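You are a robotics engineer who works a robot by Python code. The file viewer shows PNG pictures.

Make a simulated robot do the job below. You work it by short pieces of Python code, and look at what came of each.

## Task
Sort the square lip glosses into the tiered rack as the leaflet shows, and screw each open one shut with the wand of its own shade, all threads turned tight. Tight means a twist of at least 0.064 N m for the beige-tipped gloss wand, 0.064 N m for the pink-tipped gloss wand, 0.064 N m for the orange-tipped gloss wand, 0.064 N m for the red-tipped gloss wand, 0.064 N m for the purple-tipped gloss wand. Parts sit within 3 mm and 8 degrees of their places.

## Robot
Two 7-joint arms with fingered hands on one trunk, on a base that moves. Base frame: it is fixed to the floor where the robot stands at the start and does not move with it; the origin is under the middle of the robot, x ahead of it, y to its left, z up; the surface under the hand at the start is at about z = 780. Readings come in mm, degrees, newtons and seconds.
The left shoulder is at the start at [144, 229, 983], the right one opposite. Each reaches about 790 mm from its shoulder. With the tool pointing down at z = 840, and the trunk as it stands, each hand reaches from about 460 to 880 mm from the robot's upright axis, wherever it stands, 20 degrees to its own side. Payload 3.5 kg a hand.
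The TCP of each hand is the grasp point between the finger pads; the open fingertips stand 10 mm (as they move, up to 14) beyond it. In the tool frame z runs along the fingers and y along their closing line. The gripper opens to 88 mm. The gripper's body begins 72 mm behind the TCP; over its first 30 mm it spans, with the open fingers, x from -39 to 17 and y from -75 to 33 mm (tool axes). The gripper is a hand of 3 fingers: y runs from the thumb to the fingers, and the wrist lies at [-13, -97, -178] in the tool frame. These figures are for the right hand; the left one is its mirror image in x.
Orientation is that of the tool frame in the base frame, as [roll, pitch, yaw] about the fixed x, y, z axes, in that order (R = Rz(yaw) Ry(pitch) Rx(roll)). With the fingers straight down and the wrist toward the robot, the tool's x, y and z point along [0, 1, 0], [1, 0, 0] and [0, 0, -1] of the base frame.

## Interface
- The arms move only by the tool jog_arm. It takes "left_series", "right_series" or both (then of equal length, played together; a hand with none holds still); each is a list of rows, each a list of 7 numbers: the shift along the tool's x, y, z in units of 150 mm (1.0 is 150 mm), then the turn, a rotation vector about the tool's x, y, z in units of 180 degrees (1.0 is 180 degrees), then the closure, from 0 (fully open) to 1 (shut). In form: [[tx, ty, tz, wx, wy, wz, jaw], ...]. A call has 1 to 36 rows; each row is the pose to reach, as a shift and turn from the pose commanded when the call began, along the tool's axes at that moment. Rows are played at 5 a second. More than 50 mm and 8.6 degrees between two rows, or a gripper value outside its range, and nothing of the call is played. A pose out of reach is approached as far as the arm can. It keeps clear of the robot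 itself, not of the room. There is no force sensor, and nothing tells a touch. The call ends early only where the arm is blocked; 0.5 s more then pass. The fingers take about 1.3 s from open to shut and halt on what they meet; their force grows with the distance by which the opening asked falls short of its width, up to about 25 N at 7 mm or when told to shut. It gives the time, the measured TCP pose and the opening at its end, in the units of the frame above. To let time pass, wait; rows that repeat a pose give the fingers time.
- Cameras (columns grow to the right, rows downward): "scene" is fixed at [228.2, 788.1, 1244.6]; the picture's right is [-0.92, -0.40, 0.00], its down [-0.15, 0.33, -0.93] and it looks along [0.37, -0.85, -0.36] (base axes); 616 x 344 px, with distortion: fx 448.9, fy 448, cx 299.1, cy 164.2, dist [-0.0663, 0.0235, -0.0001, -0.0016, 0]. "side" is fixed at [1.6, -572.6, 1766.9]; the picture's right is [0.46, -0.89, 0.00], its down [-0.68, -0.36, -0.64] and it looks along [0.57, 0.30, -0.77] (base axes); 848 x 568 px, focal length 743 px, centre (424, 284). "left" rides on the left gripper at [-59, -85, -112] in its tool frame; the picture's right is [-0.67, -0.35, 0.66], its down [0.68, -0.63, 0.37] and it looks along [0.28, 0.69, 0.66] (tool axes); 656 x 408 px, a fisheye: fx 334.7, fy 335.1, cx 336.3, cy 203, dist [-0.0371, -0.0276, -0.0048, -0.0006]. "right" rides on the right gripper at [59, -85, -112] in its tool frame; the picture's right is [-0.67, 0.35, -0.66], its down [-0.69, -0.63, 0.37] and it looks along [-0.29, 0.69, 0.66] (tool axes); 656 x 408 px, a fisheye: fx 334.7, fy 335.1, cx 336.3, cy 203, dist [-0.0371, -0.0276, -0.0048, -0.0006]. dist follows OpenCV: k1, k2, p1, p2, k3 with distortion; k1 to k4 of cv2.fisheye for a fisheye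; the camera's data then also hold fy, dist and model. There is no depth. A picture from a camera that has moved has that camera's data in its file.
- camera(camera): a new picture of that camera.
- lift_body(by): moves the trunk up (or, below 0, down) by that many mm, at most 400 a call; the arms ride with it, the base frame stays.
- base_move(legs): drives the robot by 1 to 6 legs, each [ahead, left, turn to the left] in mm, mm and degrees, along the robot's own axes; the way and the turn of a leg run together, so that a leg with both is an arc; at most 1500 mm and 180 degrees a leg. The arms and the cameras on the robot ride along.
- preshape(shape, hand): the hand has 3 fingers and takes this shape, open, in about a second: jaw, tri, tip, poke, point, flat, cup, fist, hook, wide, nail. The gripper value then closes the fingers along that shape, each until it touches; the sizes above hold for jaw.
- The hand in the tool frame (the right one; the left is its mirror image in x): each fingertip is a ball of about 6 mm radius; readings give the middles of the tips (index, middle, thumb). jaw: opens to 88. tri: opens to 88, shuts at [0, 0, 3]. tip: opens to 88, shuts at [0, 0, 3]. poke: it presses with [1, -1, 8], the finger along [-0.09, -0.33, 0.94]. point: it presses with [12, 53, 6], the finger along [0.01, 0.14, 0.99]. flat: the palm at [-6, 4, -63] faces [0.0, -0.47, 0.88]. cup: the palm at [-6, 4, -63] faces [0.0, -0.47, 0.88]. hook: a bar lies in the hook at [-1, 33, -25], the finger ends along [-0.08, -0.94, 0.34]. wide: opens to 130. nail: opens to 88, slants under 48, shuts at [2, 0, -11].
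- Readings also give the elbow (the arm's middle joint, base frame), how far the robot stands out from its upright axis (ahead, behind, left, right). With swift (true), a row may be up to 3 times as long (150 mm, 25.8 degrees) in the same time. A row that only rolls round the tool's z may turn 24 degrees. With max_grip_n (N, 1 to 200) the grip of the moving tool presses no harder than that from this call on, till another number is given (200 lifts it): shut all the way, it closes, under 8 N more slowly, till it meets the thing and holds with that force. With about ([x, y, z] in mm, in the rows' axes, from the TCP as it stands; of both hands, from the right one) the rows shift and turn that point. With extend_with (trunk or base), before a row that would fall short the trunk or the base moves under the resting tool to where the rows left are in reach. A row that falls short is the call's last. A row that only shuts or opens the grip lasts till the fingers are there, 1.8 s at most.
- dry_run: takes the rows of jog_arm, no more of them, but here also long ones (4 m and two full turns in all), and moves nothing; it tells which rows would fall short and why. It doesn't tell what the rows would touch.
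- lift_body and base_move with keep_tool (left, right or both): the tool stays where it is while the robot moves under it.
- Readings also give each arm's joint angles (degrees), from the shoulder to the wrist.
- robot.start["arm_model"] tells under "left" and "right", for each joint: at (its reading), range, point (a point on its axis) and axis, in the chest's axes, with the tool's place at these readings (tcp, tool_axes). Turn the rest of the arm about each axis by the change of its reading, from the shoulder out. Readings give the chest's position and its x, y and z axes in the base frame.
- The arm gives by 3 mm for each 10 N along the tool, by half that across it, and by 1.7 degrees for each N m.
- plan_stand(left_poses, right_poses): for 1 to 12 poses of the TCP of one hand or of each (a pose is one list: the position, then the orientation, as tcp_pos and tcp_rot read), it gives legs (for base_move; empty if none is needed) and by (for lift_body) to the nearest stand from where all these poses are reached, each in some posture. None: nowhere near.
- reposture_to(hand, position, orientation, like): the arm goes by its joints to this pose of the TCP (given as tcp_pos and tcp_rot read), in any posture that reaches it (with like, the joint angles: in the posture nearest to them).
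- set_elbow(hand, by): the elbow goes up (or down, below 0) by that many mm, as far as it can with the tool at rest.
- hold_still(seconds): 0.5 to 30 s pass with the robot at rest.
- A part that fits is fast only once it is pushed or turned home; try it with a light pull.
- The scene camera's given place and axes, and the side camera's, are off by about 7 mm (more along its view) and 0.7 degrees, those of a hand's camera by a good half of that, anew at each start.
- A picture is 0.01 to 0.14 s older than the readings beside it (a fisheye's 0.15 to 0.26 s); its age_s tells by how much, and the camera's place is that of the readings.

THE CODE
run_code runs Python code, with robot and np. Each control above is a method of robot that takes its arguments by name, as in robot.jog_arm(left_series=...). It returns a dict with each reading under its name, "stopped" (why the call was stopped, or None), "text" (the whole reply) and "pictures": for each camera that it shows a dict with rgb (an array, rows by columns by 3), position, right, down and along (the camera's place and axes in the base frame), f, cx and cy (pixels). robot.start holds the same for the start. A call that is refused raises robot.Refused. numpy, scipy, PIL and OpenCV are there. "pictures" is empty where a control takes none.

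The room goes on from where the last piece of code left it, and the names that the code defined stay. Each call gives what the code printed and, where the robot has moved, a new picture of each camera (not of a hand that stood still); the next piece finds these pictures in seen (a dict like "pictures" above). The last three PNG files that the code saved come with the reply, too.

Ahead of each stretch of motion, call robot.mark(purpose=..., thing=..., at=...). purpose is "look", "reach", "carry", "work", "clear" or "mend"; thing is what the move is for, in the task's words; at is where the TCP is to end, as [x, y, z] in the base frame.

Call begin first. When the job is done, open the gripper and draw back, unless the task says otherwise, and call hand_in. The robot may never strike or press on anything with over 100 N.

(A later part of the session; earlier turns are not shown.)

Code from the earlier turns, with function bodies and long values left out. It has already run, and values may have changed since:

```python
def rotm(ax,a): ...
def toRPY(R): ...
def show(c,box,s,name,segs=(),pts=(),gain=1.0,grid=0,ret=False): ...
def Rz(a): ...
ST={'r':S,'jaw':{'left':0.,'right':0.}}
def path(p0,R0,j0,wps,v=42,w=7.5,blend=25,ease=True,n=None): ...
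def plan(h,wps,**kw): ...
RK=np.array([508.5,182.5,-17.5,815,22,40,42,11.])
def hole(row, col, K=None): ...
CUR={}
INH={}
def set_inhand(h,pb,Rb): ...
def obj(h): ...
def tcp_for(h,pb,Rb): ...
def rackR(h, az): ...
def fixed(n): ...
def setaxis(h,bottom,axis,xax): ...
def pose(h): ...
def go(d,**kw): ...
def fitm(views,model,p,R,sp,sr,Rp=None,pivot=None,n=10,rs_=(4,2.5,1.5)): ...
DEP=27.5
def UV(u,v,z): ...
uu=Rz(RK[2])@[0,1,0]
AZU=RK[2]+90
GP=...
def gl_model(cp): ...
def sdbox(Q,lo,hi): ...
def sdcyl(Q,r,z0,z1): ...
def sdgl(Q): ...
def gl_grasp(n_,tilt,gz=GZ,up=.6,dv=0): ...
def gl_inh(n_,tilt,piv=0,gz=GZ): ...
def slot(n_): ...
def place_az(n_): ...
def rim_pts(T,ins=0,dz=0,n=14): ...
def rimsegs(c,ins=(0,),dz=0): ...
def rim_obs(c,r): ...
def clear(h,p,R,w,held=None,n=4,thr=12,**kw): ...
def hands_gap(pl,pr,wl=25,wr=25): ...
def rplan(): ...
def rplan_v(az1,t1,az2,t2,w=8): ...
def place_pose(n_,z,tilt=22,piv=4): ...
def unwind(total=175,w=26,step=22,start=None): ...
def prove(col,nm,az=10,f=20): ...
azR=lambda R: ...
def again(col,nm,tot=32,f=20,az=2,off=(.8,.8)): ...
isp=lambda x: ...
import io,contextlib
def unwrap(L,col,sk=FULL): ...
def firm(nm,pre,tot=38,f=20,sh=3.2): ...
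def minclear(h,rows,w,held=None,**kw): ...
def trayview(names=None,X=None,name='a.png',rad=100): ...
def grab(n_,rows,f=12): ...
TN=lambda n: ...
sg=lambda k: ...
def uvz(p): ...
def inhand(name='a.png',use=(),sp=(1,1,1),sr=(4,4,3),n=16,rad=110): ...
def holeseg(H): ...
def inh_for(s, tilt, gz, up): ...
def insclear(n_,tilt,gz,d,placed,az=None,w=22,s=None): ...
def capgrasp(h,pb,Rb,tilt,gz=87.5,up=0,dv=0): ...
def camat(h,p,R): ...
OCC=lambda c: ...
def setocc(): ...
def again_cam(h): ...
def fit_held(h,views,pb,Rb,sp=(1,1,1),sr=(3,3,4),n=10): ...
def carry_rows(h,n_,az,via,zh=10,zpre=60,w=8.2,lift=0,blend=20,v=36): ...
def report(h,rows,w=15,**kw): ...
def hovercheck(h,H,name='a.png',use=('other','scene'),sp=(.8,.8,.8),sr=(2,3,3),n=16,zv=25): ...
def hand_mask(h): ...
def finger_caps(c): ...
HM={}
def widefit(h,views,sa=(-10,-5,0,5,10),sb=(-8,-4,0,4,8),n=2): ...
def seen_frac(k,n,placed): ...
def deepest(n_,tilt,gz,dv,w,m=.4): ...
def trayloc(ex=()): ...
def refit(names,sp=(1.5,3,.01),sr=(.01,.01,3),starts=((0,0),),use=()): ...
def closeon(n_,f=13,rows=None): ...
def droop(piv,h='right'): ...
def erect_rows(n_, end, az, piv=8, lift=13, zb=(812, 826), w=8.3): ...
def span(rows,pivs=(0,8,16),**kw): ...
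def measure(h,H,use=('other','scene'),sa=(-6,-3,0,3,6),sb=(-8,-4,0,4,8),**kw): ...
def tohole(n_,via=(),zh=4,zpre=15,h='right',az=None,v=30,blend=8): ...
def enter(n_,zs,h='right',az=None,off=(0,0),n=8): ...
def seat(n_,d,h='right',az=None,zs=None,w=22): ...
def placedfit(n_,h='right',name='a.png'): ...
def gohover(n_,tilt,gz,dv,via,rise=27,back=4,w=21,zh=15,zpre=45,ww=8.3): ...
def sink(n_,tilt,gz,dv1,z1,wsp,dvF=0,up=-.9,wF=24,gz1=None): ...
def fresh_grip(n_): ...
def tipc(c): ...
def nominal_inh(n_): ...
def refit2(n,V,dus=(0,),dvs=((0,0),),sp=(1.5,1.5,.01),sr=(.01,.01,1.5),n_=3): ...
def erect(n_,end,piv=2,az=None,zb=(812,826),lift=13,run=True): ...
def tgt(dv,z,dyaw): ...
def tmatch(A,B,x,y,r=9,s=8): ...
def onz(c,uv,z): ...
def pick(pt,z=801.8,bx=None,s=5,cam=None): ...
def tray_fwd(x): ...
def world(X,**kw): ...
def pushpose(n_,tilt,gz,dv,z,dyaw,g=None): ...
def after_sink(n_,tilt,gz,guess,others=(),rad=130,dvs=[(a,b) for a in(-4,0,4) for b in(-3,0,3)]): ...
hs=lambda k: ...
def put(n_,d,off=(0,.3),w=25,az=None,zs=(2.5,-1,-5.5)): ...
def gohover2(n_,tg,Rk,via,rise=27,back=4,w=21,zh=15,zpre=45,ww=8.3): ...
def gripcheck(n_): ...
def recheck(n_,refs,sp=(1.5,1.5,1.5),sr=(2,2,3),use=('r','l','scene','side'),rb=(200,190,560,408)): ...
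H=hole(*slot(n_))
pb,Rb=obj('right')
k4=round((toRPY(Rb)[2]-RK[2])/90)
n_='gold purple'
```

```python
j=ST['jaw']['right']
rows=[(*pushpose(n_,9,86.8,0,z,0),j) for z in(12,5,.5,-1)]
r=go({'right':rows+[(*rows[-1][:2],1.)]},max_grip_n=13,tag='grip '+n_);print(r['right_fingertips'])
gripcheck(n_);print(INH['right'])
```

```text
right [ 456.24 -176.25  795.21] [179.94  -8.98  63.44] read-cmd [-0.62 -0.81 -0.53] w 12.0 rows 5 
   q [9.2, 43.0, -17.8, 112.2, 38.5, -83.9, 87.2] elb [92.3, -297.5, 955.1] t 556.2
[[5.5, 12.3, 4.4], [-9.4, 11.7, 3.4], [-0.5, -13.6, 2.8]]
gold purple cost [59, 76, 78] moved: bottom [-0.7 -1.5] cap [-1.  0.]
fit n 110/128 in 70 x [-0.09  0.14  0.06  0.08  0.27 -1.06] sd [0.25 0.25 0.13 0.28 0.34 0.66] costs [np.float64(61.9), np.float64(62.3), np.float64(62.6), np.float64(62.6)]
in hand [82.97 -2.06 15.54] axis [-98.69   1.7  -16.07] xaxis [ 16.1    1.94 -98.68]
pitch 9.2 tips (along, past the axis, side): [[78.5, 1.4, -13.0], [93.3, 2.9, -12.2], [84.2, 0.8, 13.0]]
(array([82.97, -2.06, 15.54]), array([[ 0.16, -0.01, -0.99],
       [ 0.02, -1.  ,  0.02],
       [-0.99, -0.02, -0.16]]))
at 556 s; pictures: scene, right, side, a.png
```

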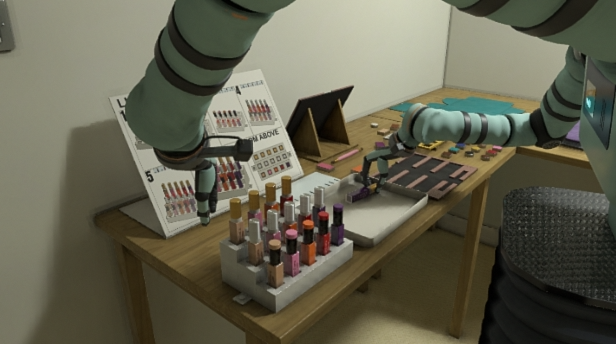

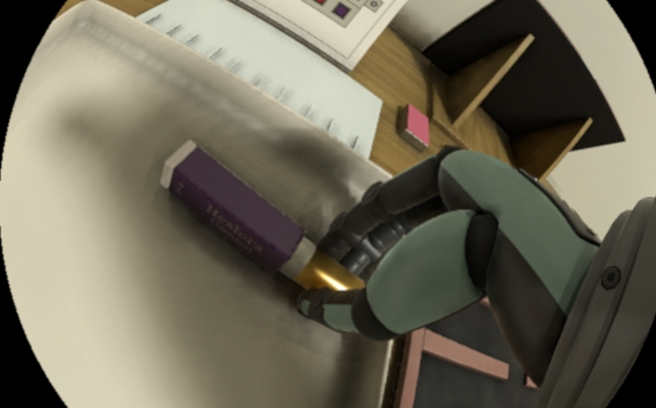

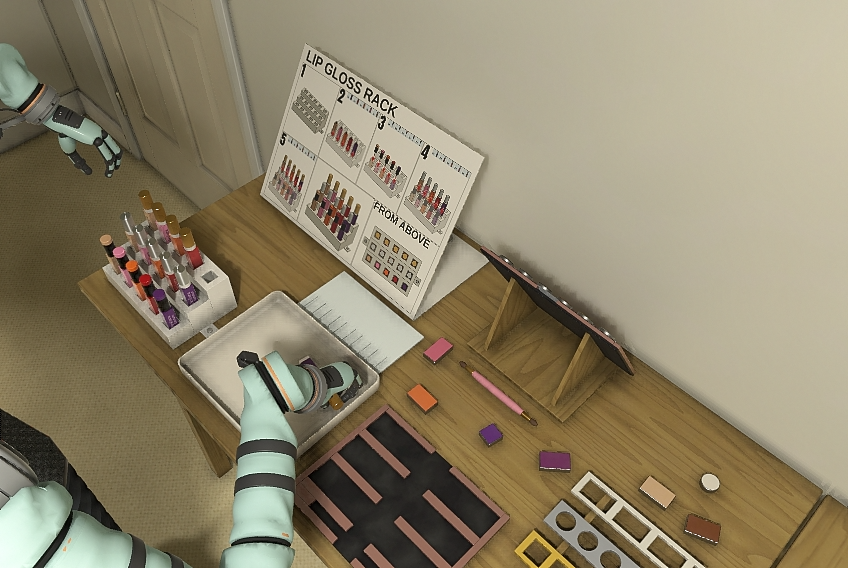

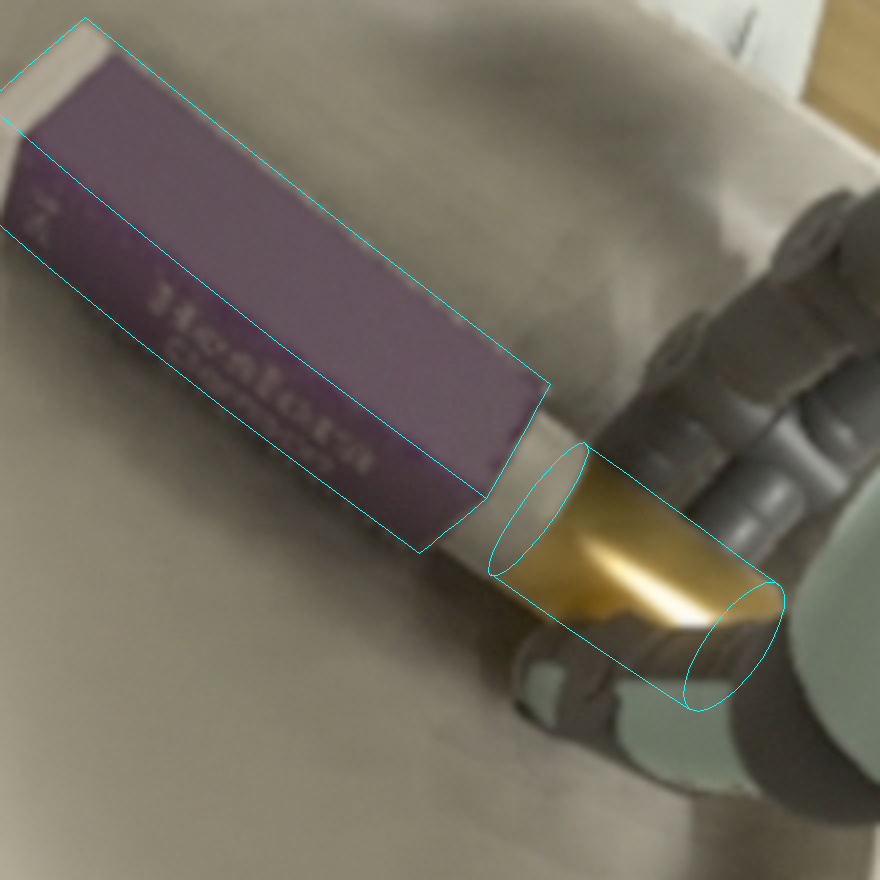

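```python
b,M=INH['right'];setaxis('right',b,M[:,2],[M[0,0],0,M[2,0]])
erect(n_,(244,471,878),piv=1.5,zb=(828,846),lift=24)
```

```text
0 ([17.2, 27.2, 37.8, 50.0, 54.9, 58.8, 62.4, 66.2, 71.7, 67.5, 61.4, 53.5, 36.7, 21.6, 13.0, 15.5, 17.2], (13.0, 'gloss', 'tier2'))
14 ([17.2, 27.3, 39.2, 41.8, 43.0, 44.8, 46.8, 49.6, 54.9, 60.1, 60.0, 56.8, 40.5, 23.6, 13.5, 16.6, 18.7], (13.5, 'gloss', 'tier2'))
0 [ 456. -176.  799.] [ 10.  42. -17. 111.  39. -84.  86.] 0.0 33 [  94. -294.  954.]
5 [ 477. -168.  852.] [ 13.  45. -21. 118.  30. -85.  75.] 0.0 26 [ 111. -303.  966.]
10 [505. -91. 910.] [ 24.  45. -37. 123.   9. -83.  54.] 0.0 21 [ 158. -290.  974.]
15 [519.  32. 951.] [ 38.  39. -56. 120.  -4. -77.  29.] 0.0 24 [ 224. -251.  986.]
18 [521.  92. 962.] [ 45.  36. -64. 116.  -7. -72.  16.] 0.0 28 [ 254. -227.  998.]
right [520.16  91.82 963.11] [175.48  79.13 157.88] read-cmd [-0.82  0.32  0.66] w 11.5 rows 19 
   q [53.2, 39.4, -72.1, 117.7, -4.0, -78.0, 26.8] elb [278.6, -233.2, 1033.6] t 560.5
[[4.3, 11.3, 3.4], [-11.1, 12.8, 2.9], [-1.4, -13.0, 2.1]]
few edges 1
[(114, 0, 0), (118, -3, 0), (119, 3, -4), (120, -3, 4), (120, -6, 0)]
in hand [81.59 -0.88 19.65] axis [-97.91   2.48 -20.17] xaxis [ 20.22   2.12 -97.91]
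locate n 6 in 4 rms px 0.52 shift from first guess [-0.02 -0.01  0.06  0.05  0.01 -0.01]
few edges 1
fit n 121/194 in 95 x [-0.45 -0.38  0.03  0.37 -0.43 -0.03] sd [0.36 0.28 0.13 0.31 0.38 0.78] costs [np.float64(108.6), np.float64(109.3), np.float64(109.3), np.float64(109.8)]
in hand [81.6  -1.03 19.47] axis [-98.05   3.11 -19.41] xaxis [ 19.48   2.19 -98.06]
pitch 11.2 tips (along, past the axis, side): [[79.3, -0.8, -9.9], [94.5, 1.7, -10.9], [84.4, -0.9, 14.6]]
in rack axes (back,left,up): offset [ 1.01 -4.25 20.93] lean [-0.33  0.88] turn -1.4
at 560 s; pictures: scene, right, side, a.png
```

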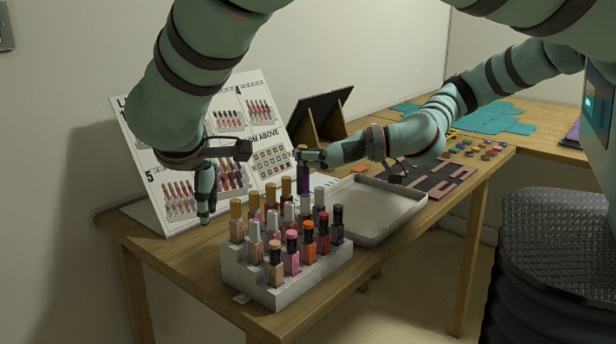

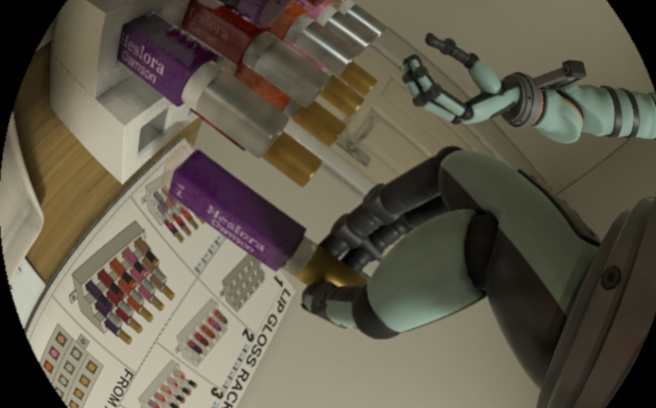

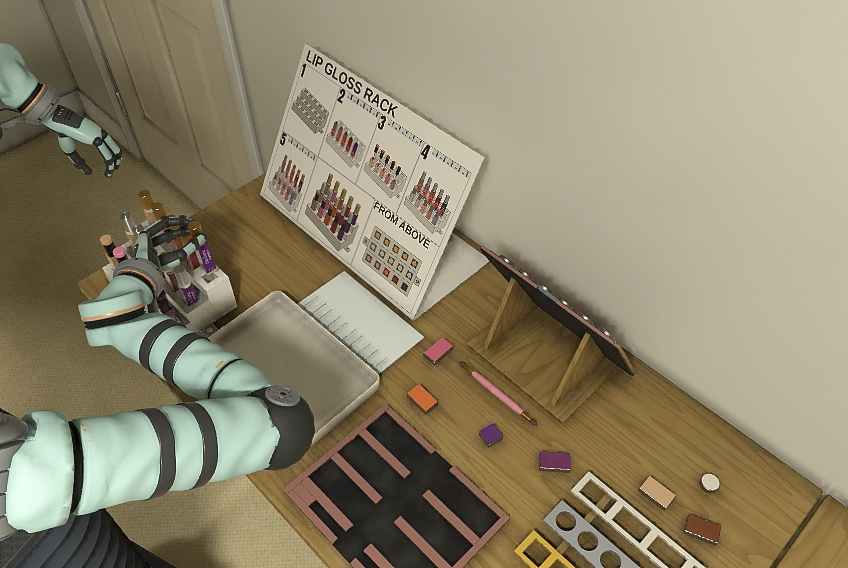

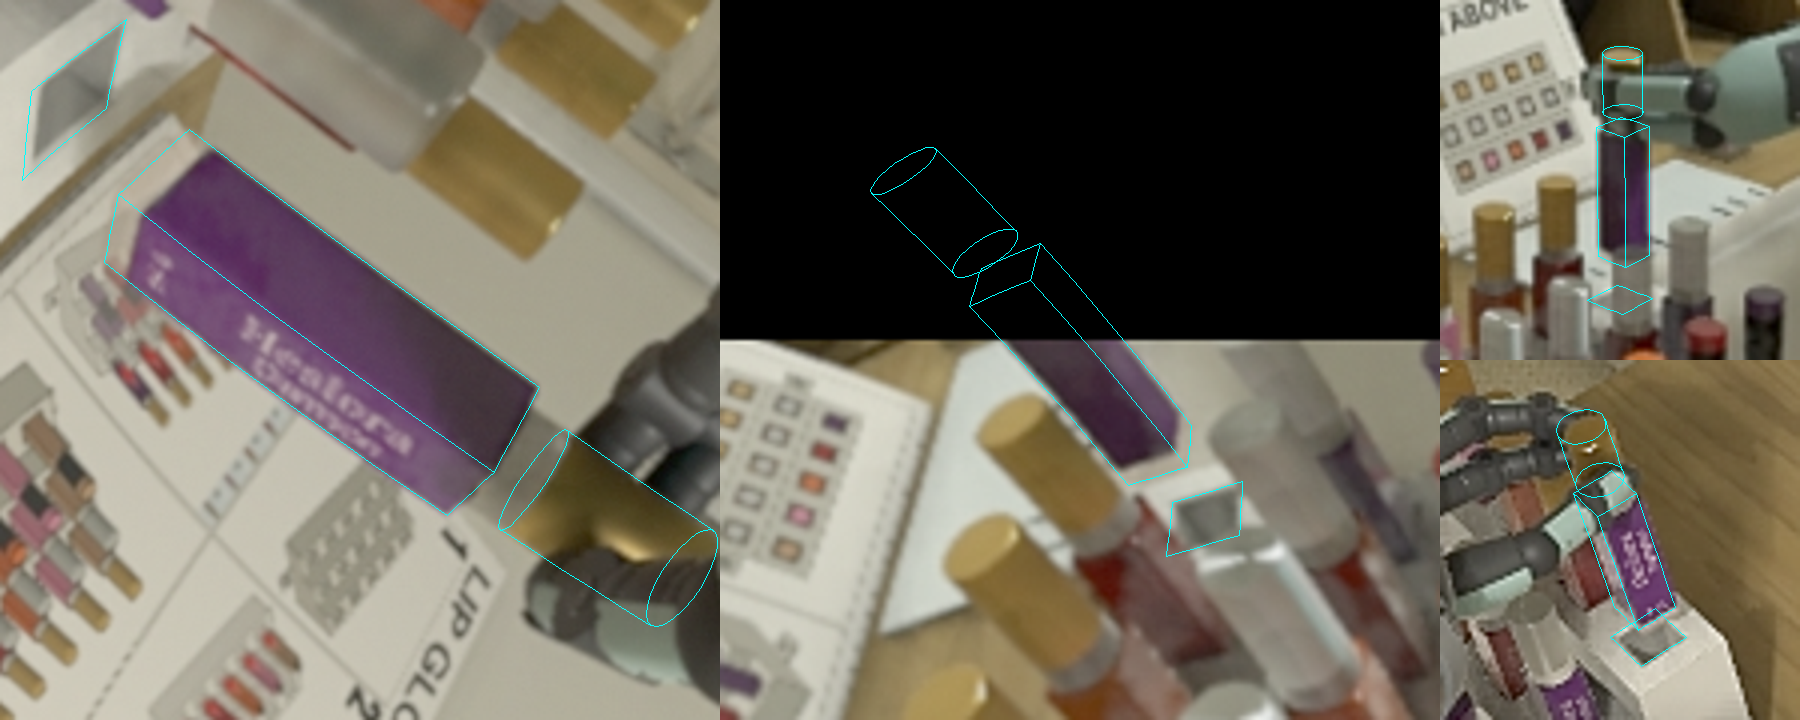

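```python
H=hole(*slot(n_));enter(n_,[15,7,3.8],n=12)
Rr=rackR('right',AZU);print([(d,clear('right',*tcp_for('right',H-[0,0,d],Rr),22,n=1,thr=99)[0]) for d in(12,18,21,24)])
```

```text
right [520.83  94.6  945.37] [171.15  78.59 155.  ] read-cmd [ 0.8  -0.16 -2.03] w 11.9 rows 3 
   q [52.1, 39.0, -73.4, 115.2, -8.3, -74.2, 28.6] elb [275.0, -229.4, 1023.6] t 561.4
[[4.3, 11.3, 3.4], [-11.1, 12.8, 2.9], [-1.4, -13.0, 2.1]]
few edges 4
few edges 1
fit n 127/194 in 102 x [-0.1   0.32  0.    1.02  0.26  1.32] sd [0.3  0.24 0.15 0.28 0.35 0.74] costs [np.float64(100.9), np.float64(100.9), np.float64(100.9), np.float64(101.5)]
in hand [81.47 -2.84 19.87] axis [-97.89   4.9  -19.82] xaxis [ 19.84  -0.14 -98.01]
pitch 11.4 tips (along, past the axis, side): [[79.5, -0.8, -10.3], [94.8, 1.7, -11.0], [84.2, -1.0, 14.3]]
in rack axes (back,left,up): offset [ 0.63 -1.82  3.09] lean [-0.2   1.06] turn 1.3
[(12, (6.7, 'index', 'in23')), (18, (6.7, 'index', 'in13')), (21, (3.9, 'index', 'in13')), (24, (1.2, 'index', 'in13'))]
at 561 s; pictures: scene, right, side, a.png
```

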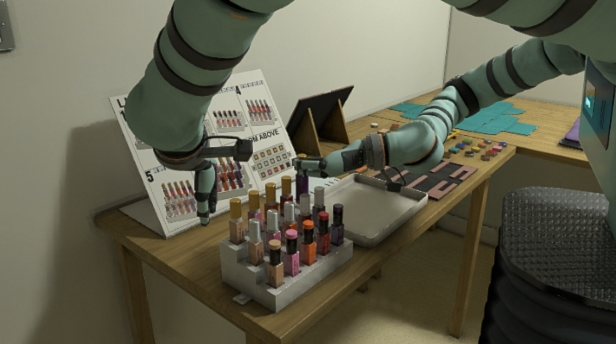

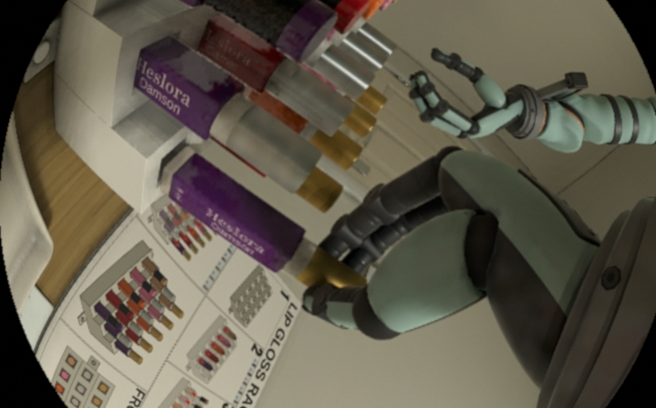

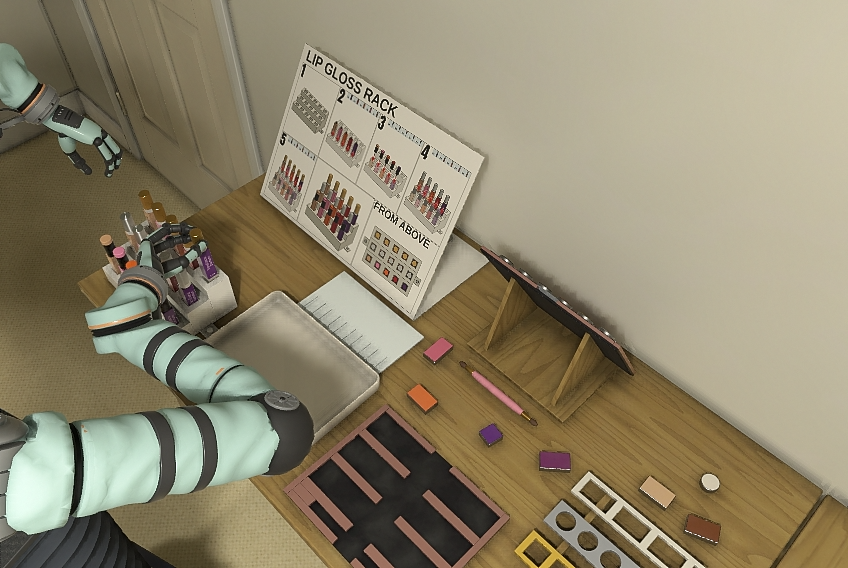

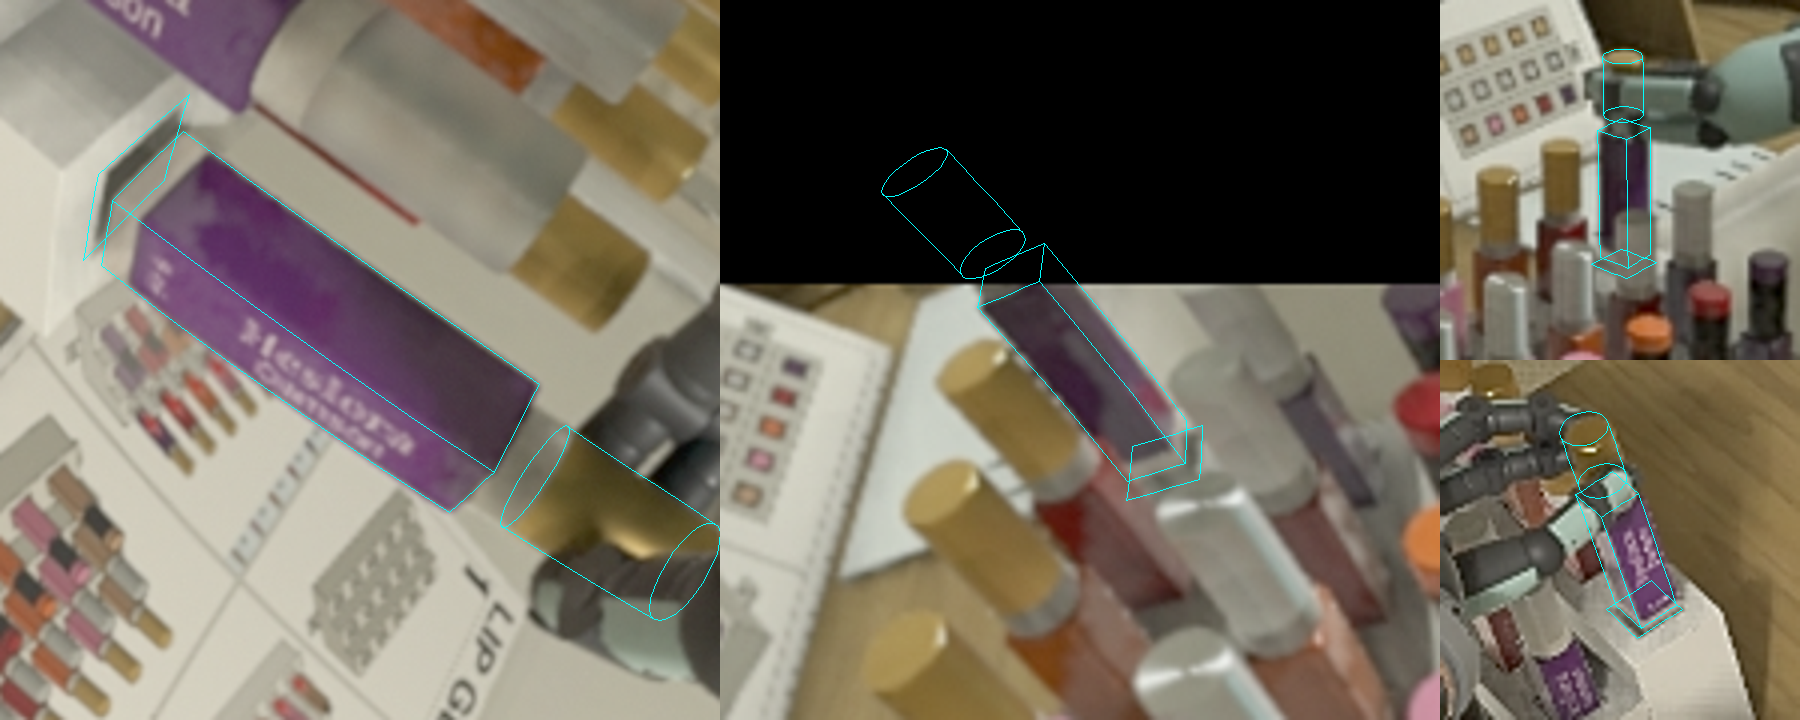

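```python
put(n_,21,off=(0,.1),w=25,zs=(2.5,-1,-5.5))
```

```text
right [521.21  95.02 936.45] [165.82  78.29 148.44] read-cmd [ 1.76 -0.34 -0.99] w 11.9 rows 3 
   q [50.6, 37.5, -73.2, 113.6, -10.7, -74.7, 30.1] elb [273.1, -227.5, 1014.5] t 562.3
[[3.3, 10.2, 3.2], [-11.1, 12.8, 2.9], [-1.4, -13.0, 2.1]]
few edges 4
few edges 1
fit n 128/194 in 99 x [ 0.05 -0.01  0.42 -0.49  0.2   0.98] sd [0.3  0.24 0.14 0.27 0.35 0.72] costs [np.float64(99.3), np.float64(99.4), np.float64(99.4), np.float64(100.3)]
in hand [81.04 -2.09 20.01] axis [-97.86   4.04 -20.17] xaxis [ 20.11  -1.86 -97.94]
pitch 11.6 tips (along, past the axis, side): [[80.0, -0.8, -9.1], [94.2, 1.8, -11.1], [83.8, -0.9, 14.3]]
in rack axes (back,left,up): offset [ 0.94  0.96 -5.39] lean [-0.29 -0.53] turn 1.0
depth -5.394154145702032 slip -0.4076269543936064
[-11.9 -18.5 -21. ] [(2.9, 'index', 'in13'), (4.4, 'middle', 'in23')]
right [520.52  95.08 920.97] [168.05  78.06 149.64] read-cmd [-0.37  0.04  0.28] w 11.9 rows 3 
   q [49.1, 36.0, -73.6, 111.5, -12.3, -74.9, 30.9] elb [267.4, -223.5, 1002.9] t 563.2
[[4.5, 11.2, 3.9], [-11.1, 12.8, 2.9], [-1.4, -13.0, 2.1]]
right [520.41  95.06 921.03] [167.87  78.04 149.46] read-cmd [-0.33 -0.06  0.18] w 25.1 rows 1 
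   q [49.1, 36.1, -73.6, 111.5, -12.2, -74.9, 30.8] elb [267.4, -223.5, 1002.9] t 564.4
few edges 0
few edges 0
placed: costs [91, 95, 103] foot [ -0.07   0.26 -26.75] lean [0.52 0.9 ] turn 1.4
at 564 s; pictures: scene, right, side, a.png
```

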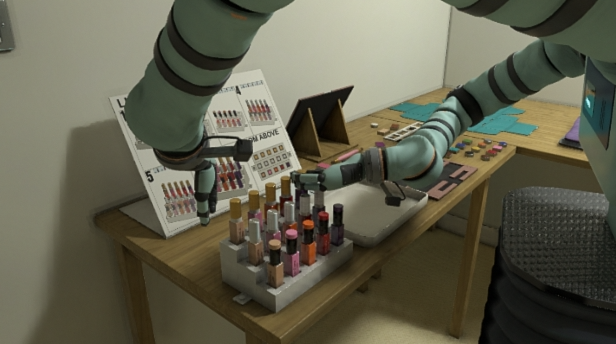

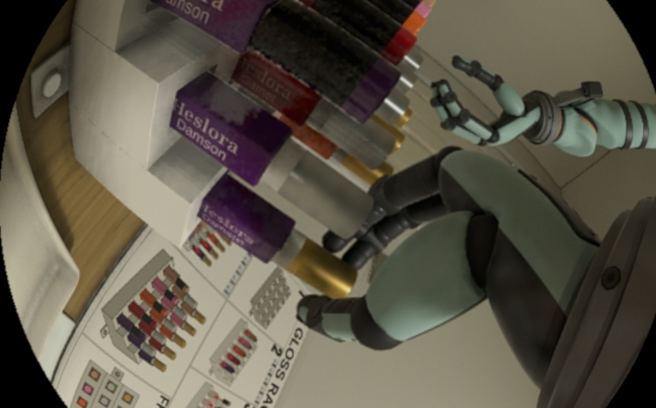

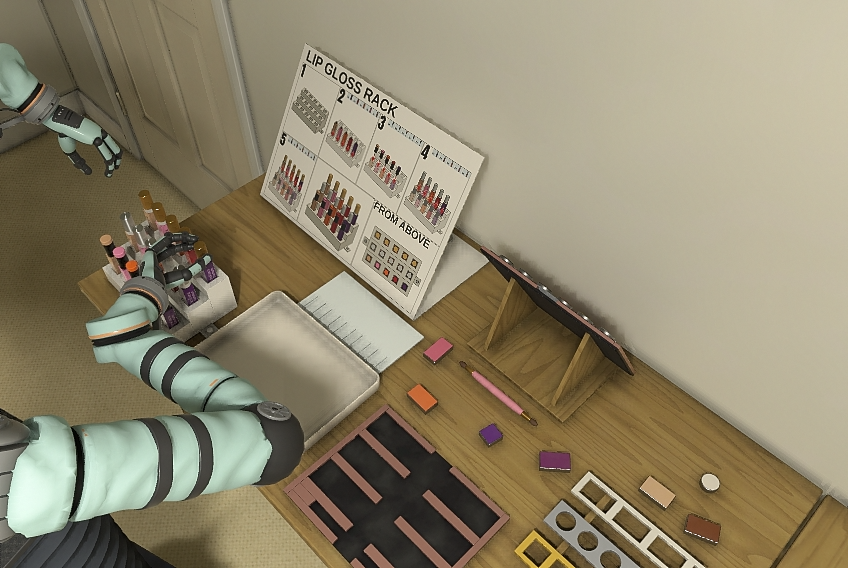

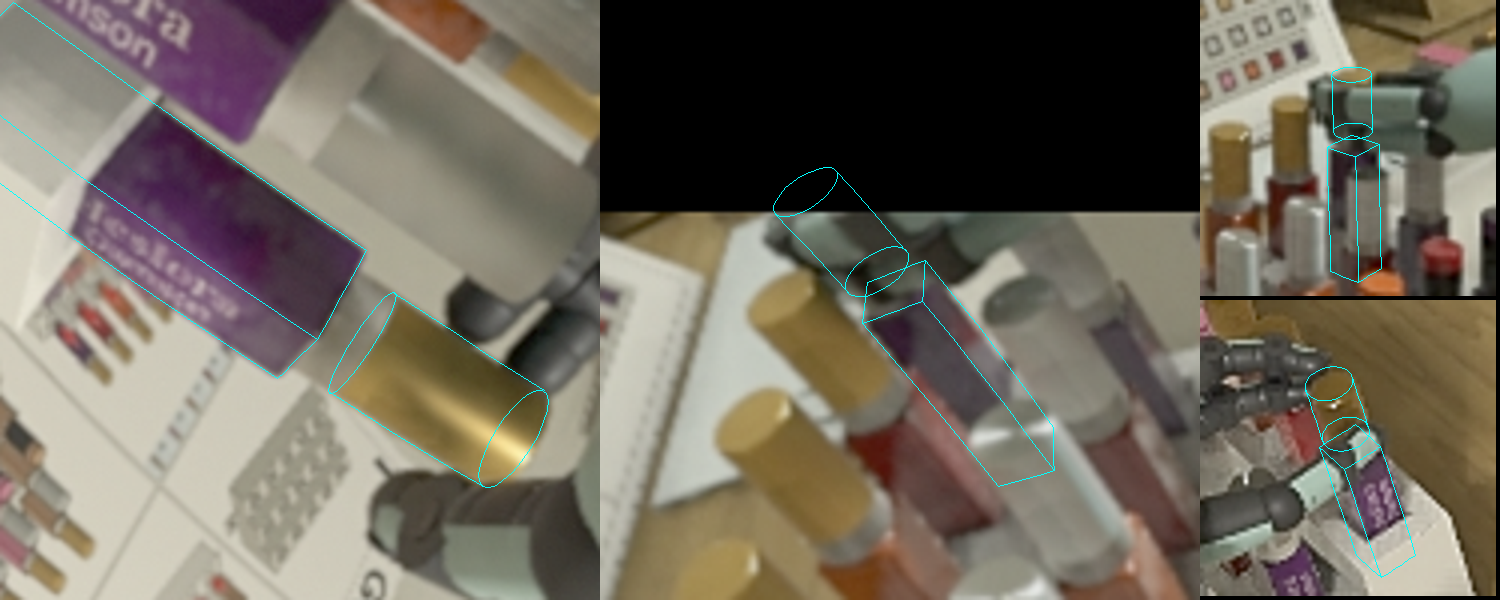

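```python
p0,R0=pose('right');pl,Rl=pose('left');j0=ST['jaw']['right'];jl=ST['jaw']['left']
eR=UV(135,435,1000);eL=pl+uu*30+[0,0,55]
rr=plan('right',[(p0+[0,0,34]-R0[:,2]*4,R0,None,17),(eR,R0,None,36)],blend=14)
rr=[(p,R,j0 if i<4 else j0*max(0,1-(i-3)/(len(rr)-4))) for i,(p,R,_) in enumerate(rr)]
ll=path(pl,Rl,jl,[(eL,Rl,0.)],n=len(rr))
print(minclear('right',rr[:4],25),minclear('right',rr[4:],70),minclear('left',ll[:3],40),minclear('left',ll[3:],88),hands_gap(ll,rr,88,88))
robot.mark(purpose='clear',thing='gold-capped purple lip gloss',at=list(eR))
r=go({'right':rr,'left':ll},tag='draw back');print(r['right_grip_width'],r['left_grip_width'])
```

```text
([2.2, 2.8, 11.9, 22.1], (2.2, 'middle tip', 'in24')) ([35.9, 58.1, 81.4, 89.9], (35.9, 'index tip', 'in24')) ([48.0, 52.5, 60.3], (48.0, 'index tip', 'in20')) ([57.4, 70.6, 80.1, 85.8, 87.7], (57.4, 'index tip', 'in20')) [128, 130, 135, 164, 200, 233, 261, 270]
right [455.56  -2.46 999.87] [167.75  77.99 149.35] read-cmd [ 0.2   0.49 -0.24] w 77.4 rows 8 
   q [44.3, 60.0, -67.5, 140.6, -3.7, -80.1, 29.4] elb [217.0, -324.3, 1066.4] t 566.5
left [ 575.91  360.26 1006.32] [-179.89    0.11   27.11] read-cmd [-0.8   0.53 -0.35] w 81.6 rows 8 
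   q [114.8, 60.3, -130.1, 80.2, -23.6, 43.1, 99.8] elb [296.4, 526.0, 1317.6] t 566.5
77.4 81.6
at 567 s; pictures: scene, right, left, side
```

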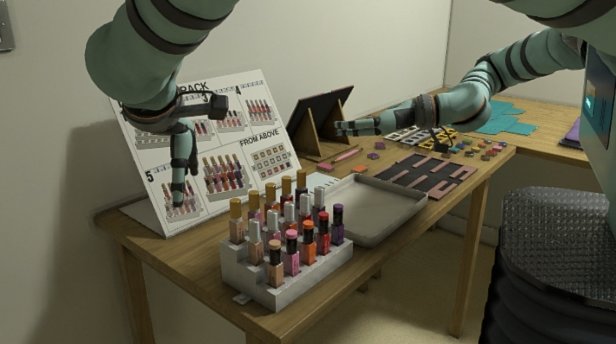

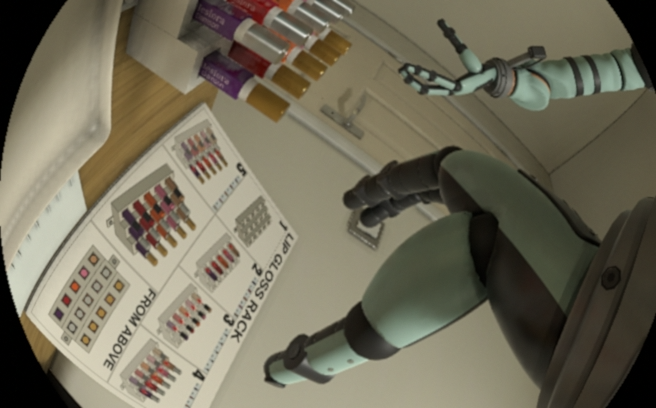

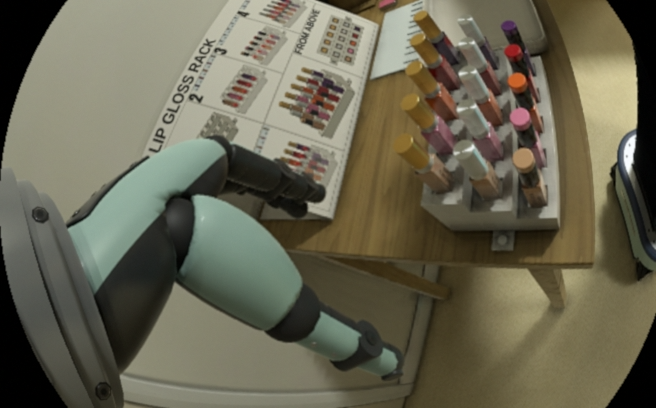

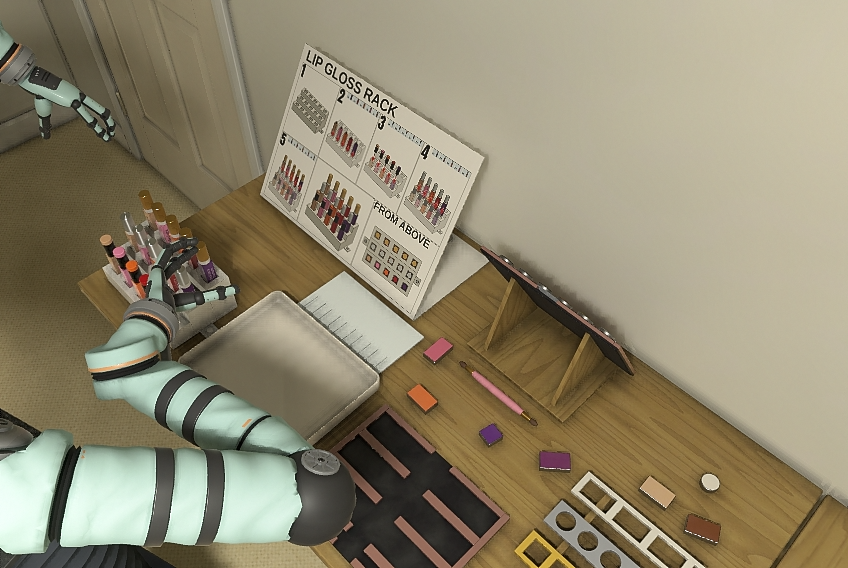

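```python
oo=again_cam('left');sc=fixed('scene')[1];cr=again_cam('right')
def ring(q): 
    z=73.6 if q[0] else 887.5-hole(0,0)[2];r_=8.3 if q[0] else 9.3
    return [hole(*q)+[r_*np.cos(a),r_*np.sin(a),z] for a in np.linspace(0,2*np.pi,17)]
R_=[ring((a,b)) for a in range(3) for b in range(5)]
show(sc,(210,160,370,315),10,'a.png',R_,gain=1.4)
show(oo,(270,0,580,260),5,'b.png',R_,gain=1.4)
sd=fixed('side')[1];show(sd,(255,90,485,320),7,'c.png',gain=1.2)
# per-gloss fit of the ten capped glosses: foot offset, lean
V=[(CUR['left'],oo),fixed('scene')];HM.clear();HM['left']=hand_mask('left')
mdl=lambda cp:[s for s in gl_model(cp) if s[0][2]>60]
for a in(1,2):
    for b in range(5):
        H=hole(a,b)
        with contextlib.redirect_stdout(io.StringIO()): pb,Rb=fitm(V,mdl,H-[0,0,DEP],Rz(RK[2]),(.6,.6,2),(1.2,1.2,2),pivot=(0,0,20),n=4)
        print((a,b),'foot',(Rz(RK[2]).T@(pb-H)).round(1),'lean',np.degrees(Rz(RK[2]).T@Rb[:,2])[:2].round(1))
```

```text
few edges 0
few edges 0
(1, 0) foot [  0.1  -0.1 -27. ] lean [0.4 0.4]
(1, 1) foot [  0.2  -0.1 -26.6] lean [-0.2  0.8]
(1, 2) foot [  0.2  -0.1 -26.9] lean [-0.6  1. ]
(1, 3) foot [  0.1  -0.1 -27. ] lean [-0.3  0.5]
(1, 4) foot [  0.2   0.  -27.1] lean [0.  0.4]
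(2, 0) foot [ -0.1  -0.2 -27.9] lean [0.8 0.4]
(2, 1) foot [ -0.   -0.1 -27.4] lean [0.2 0.5]
(2, 2) foot [ -0.   -0.1 -27.2] lean [0.4 0.7]
(2, 3) foot [ -0.1  -0.1 -27.7] lean [0.5 0.6]
(2, 4) foot [  0.    0.  -27.4] lean [0.3 0.4]
at 567 s; pictures: a.png, b.png, c.png
```

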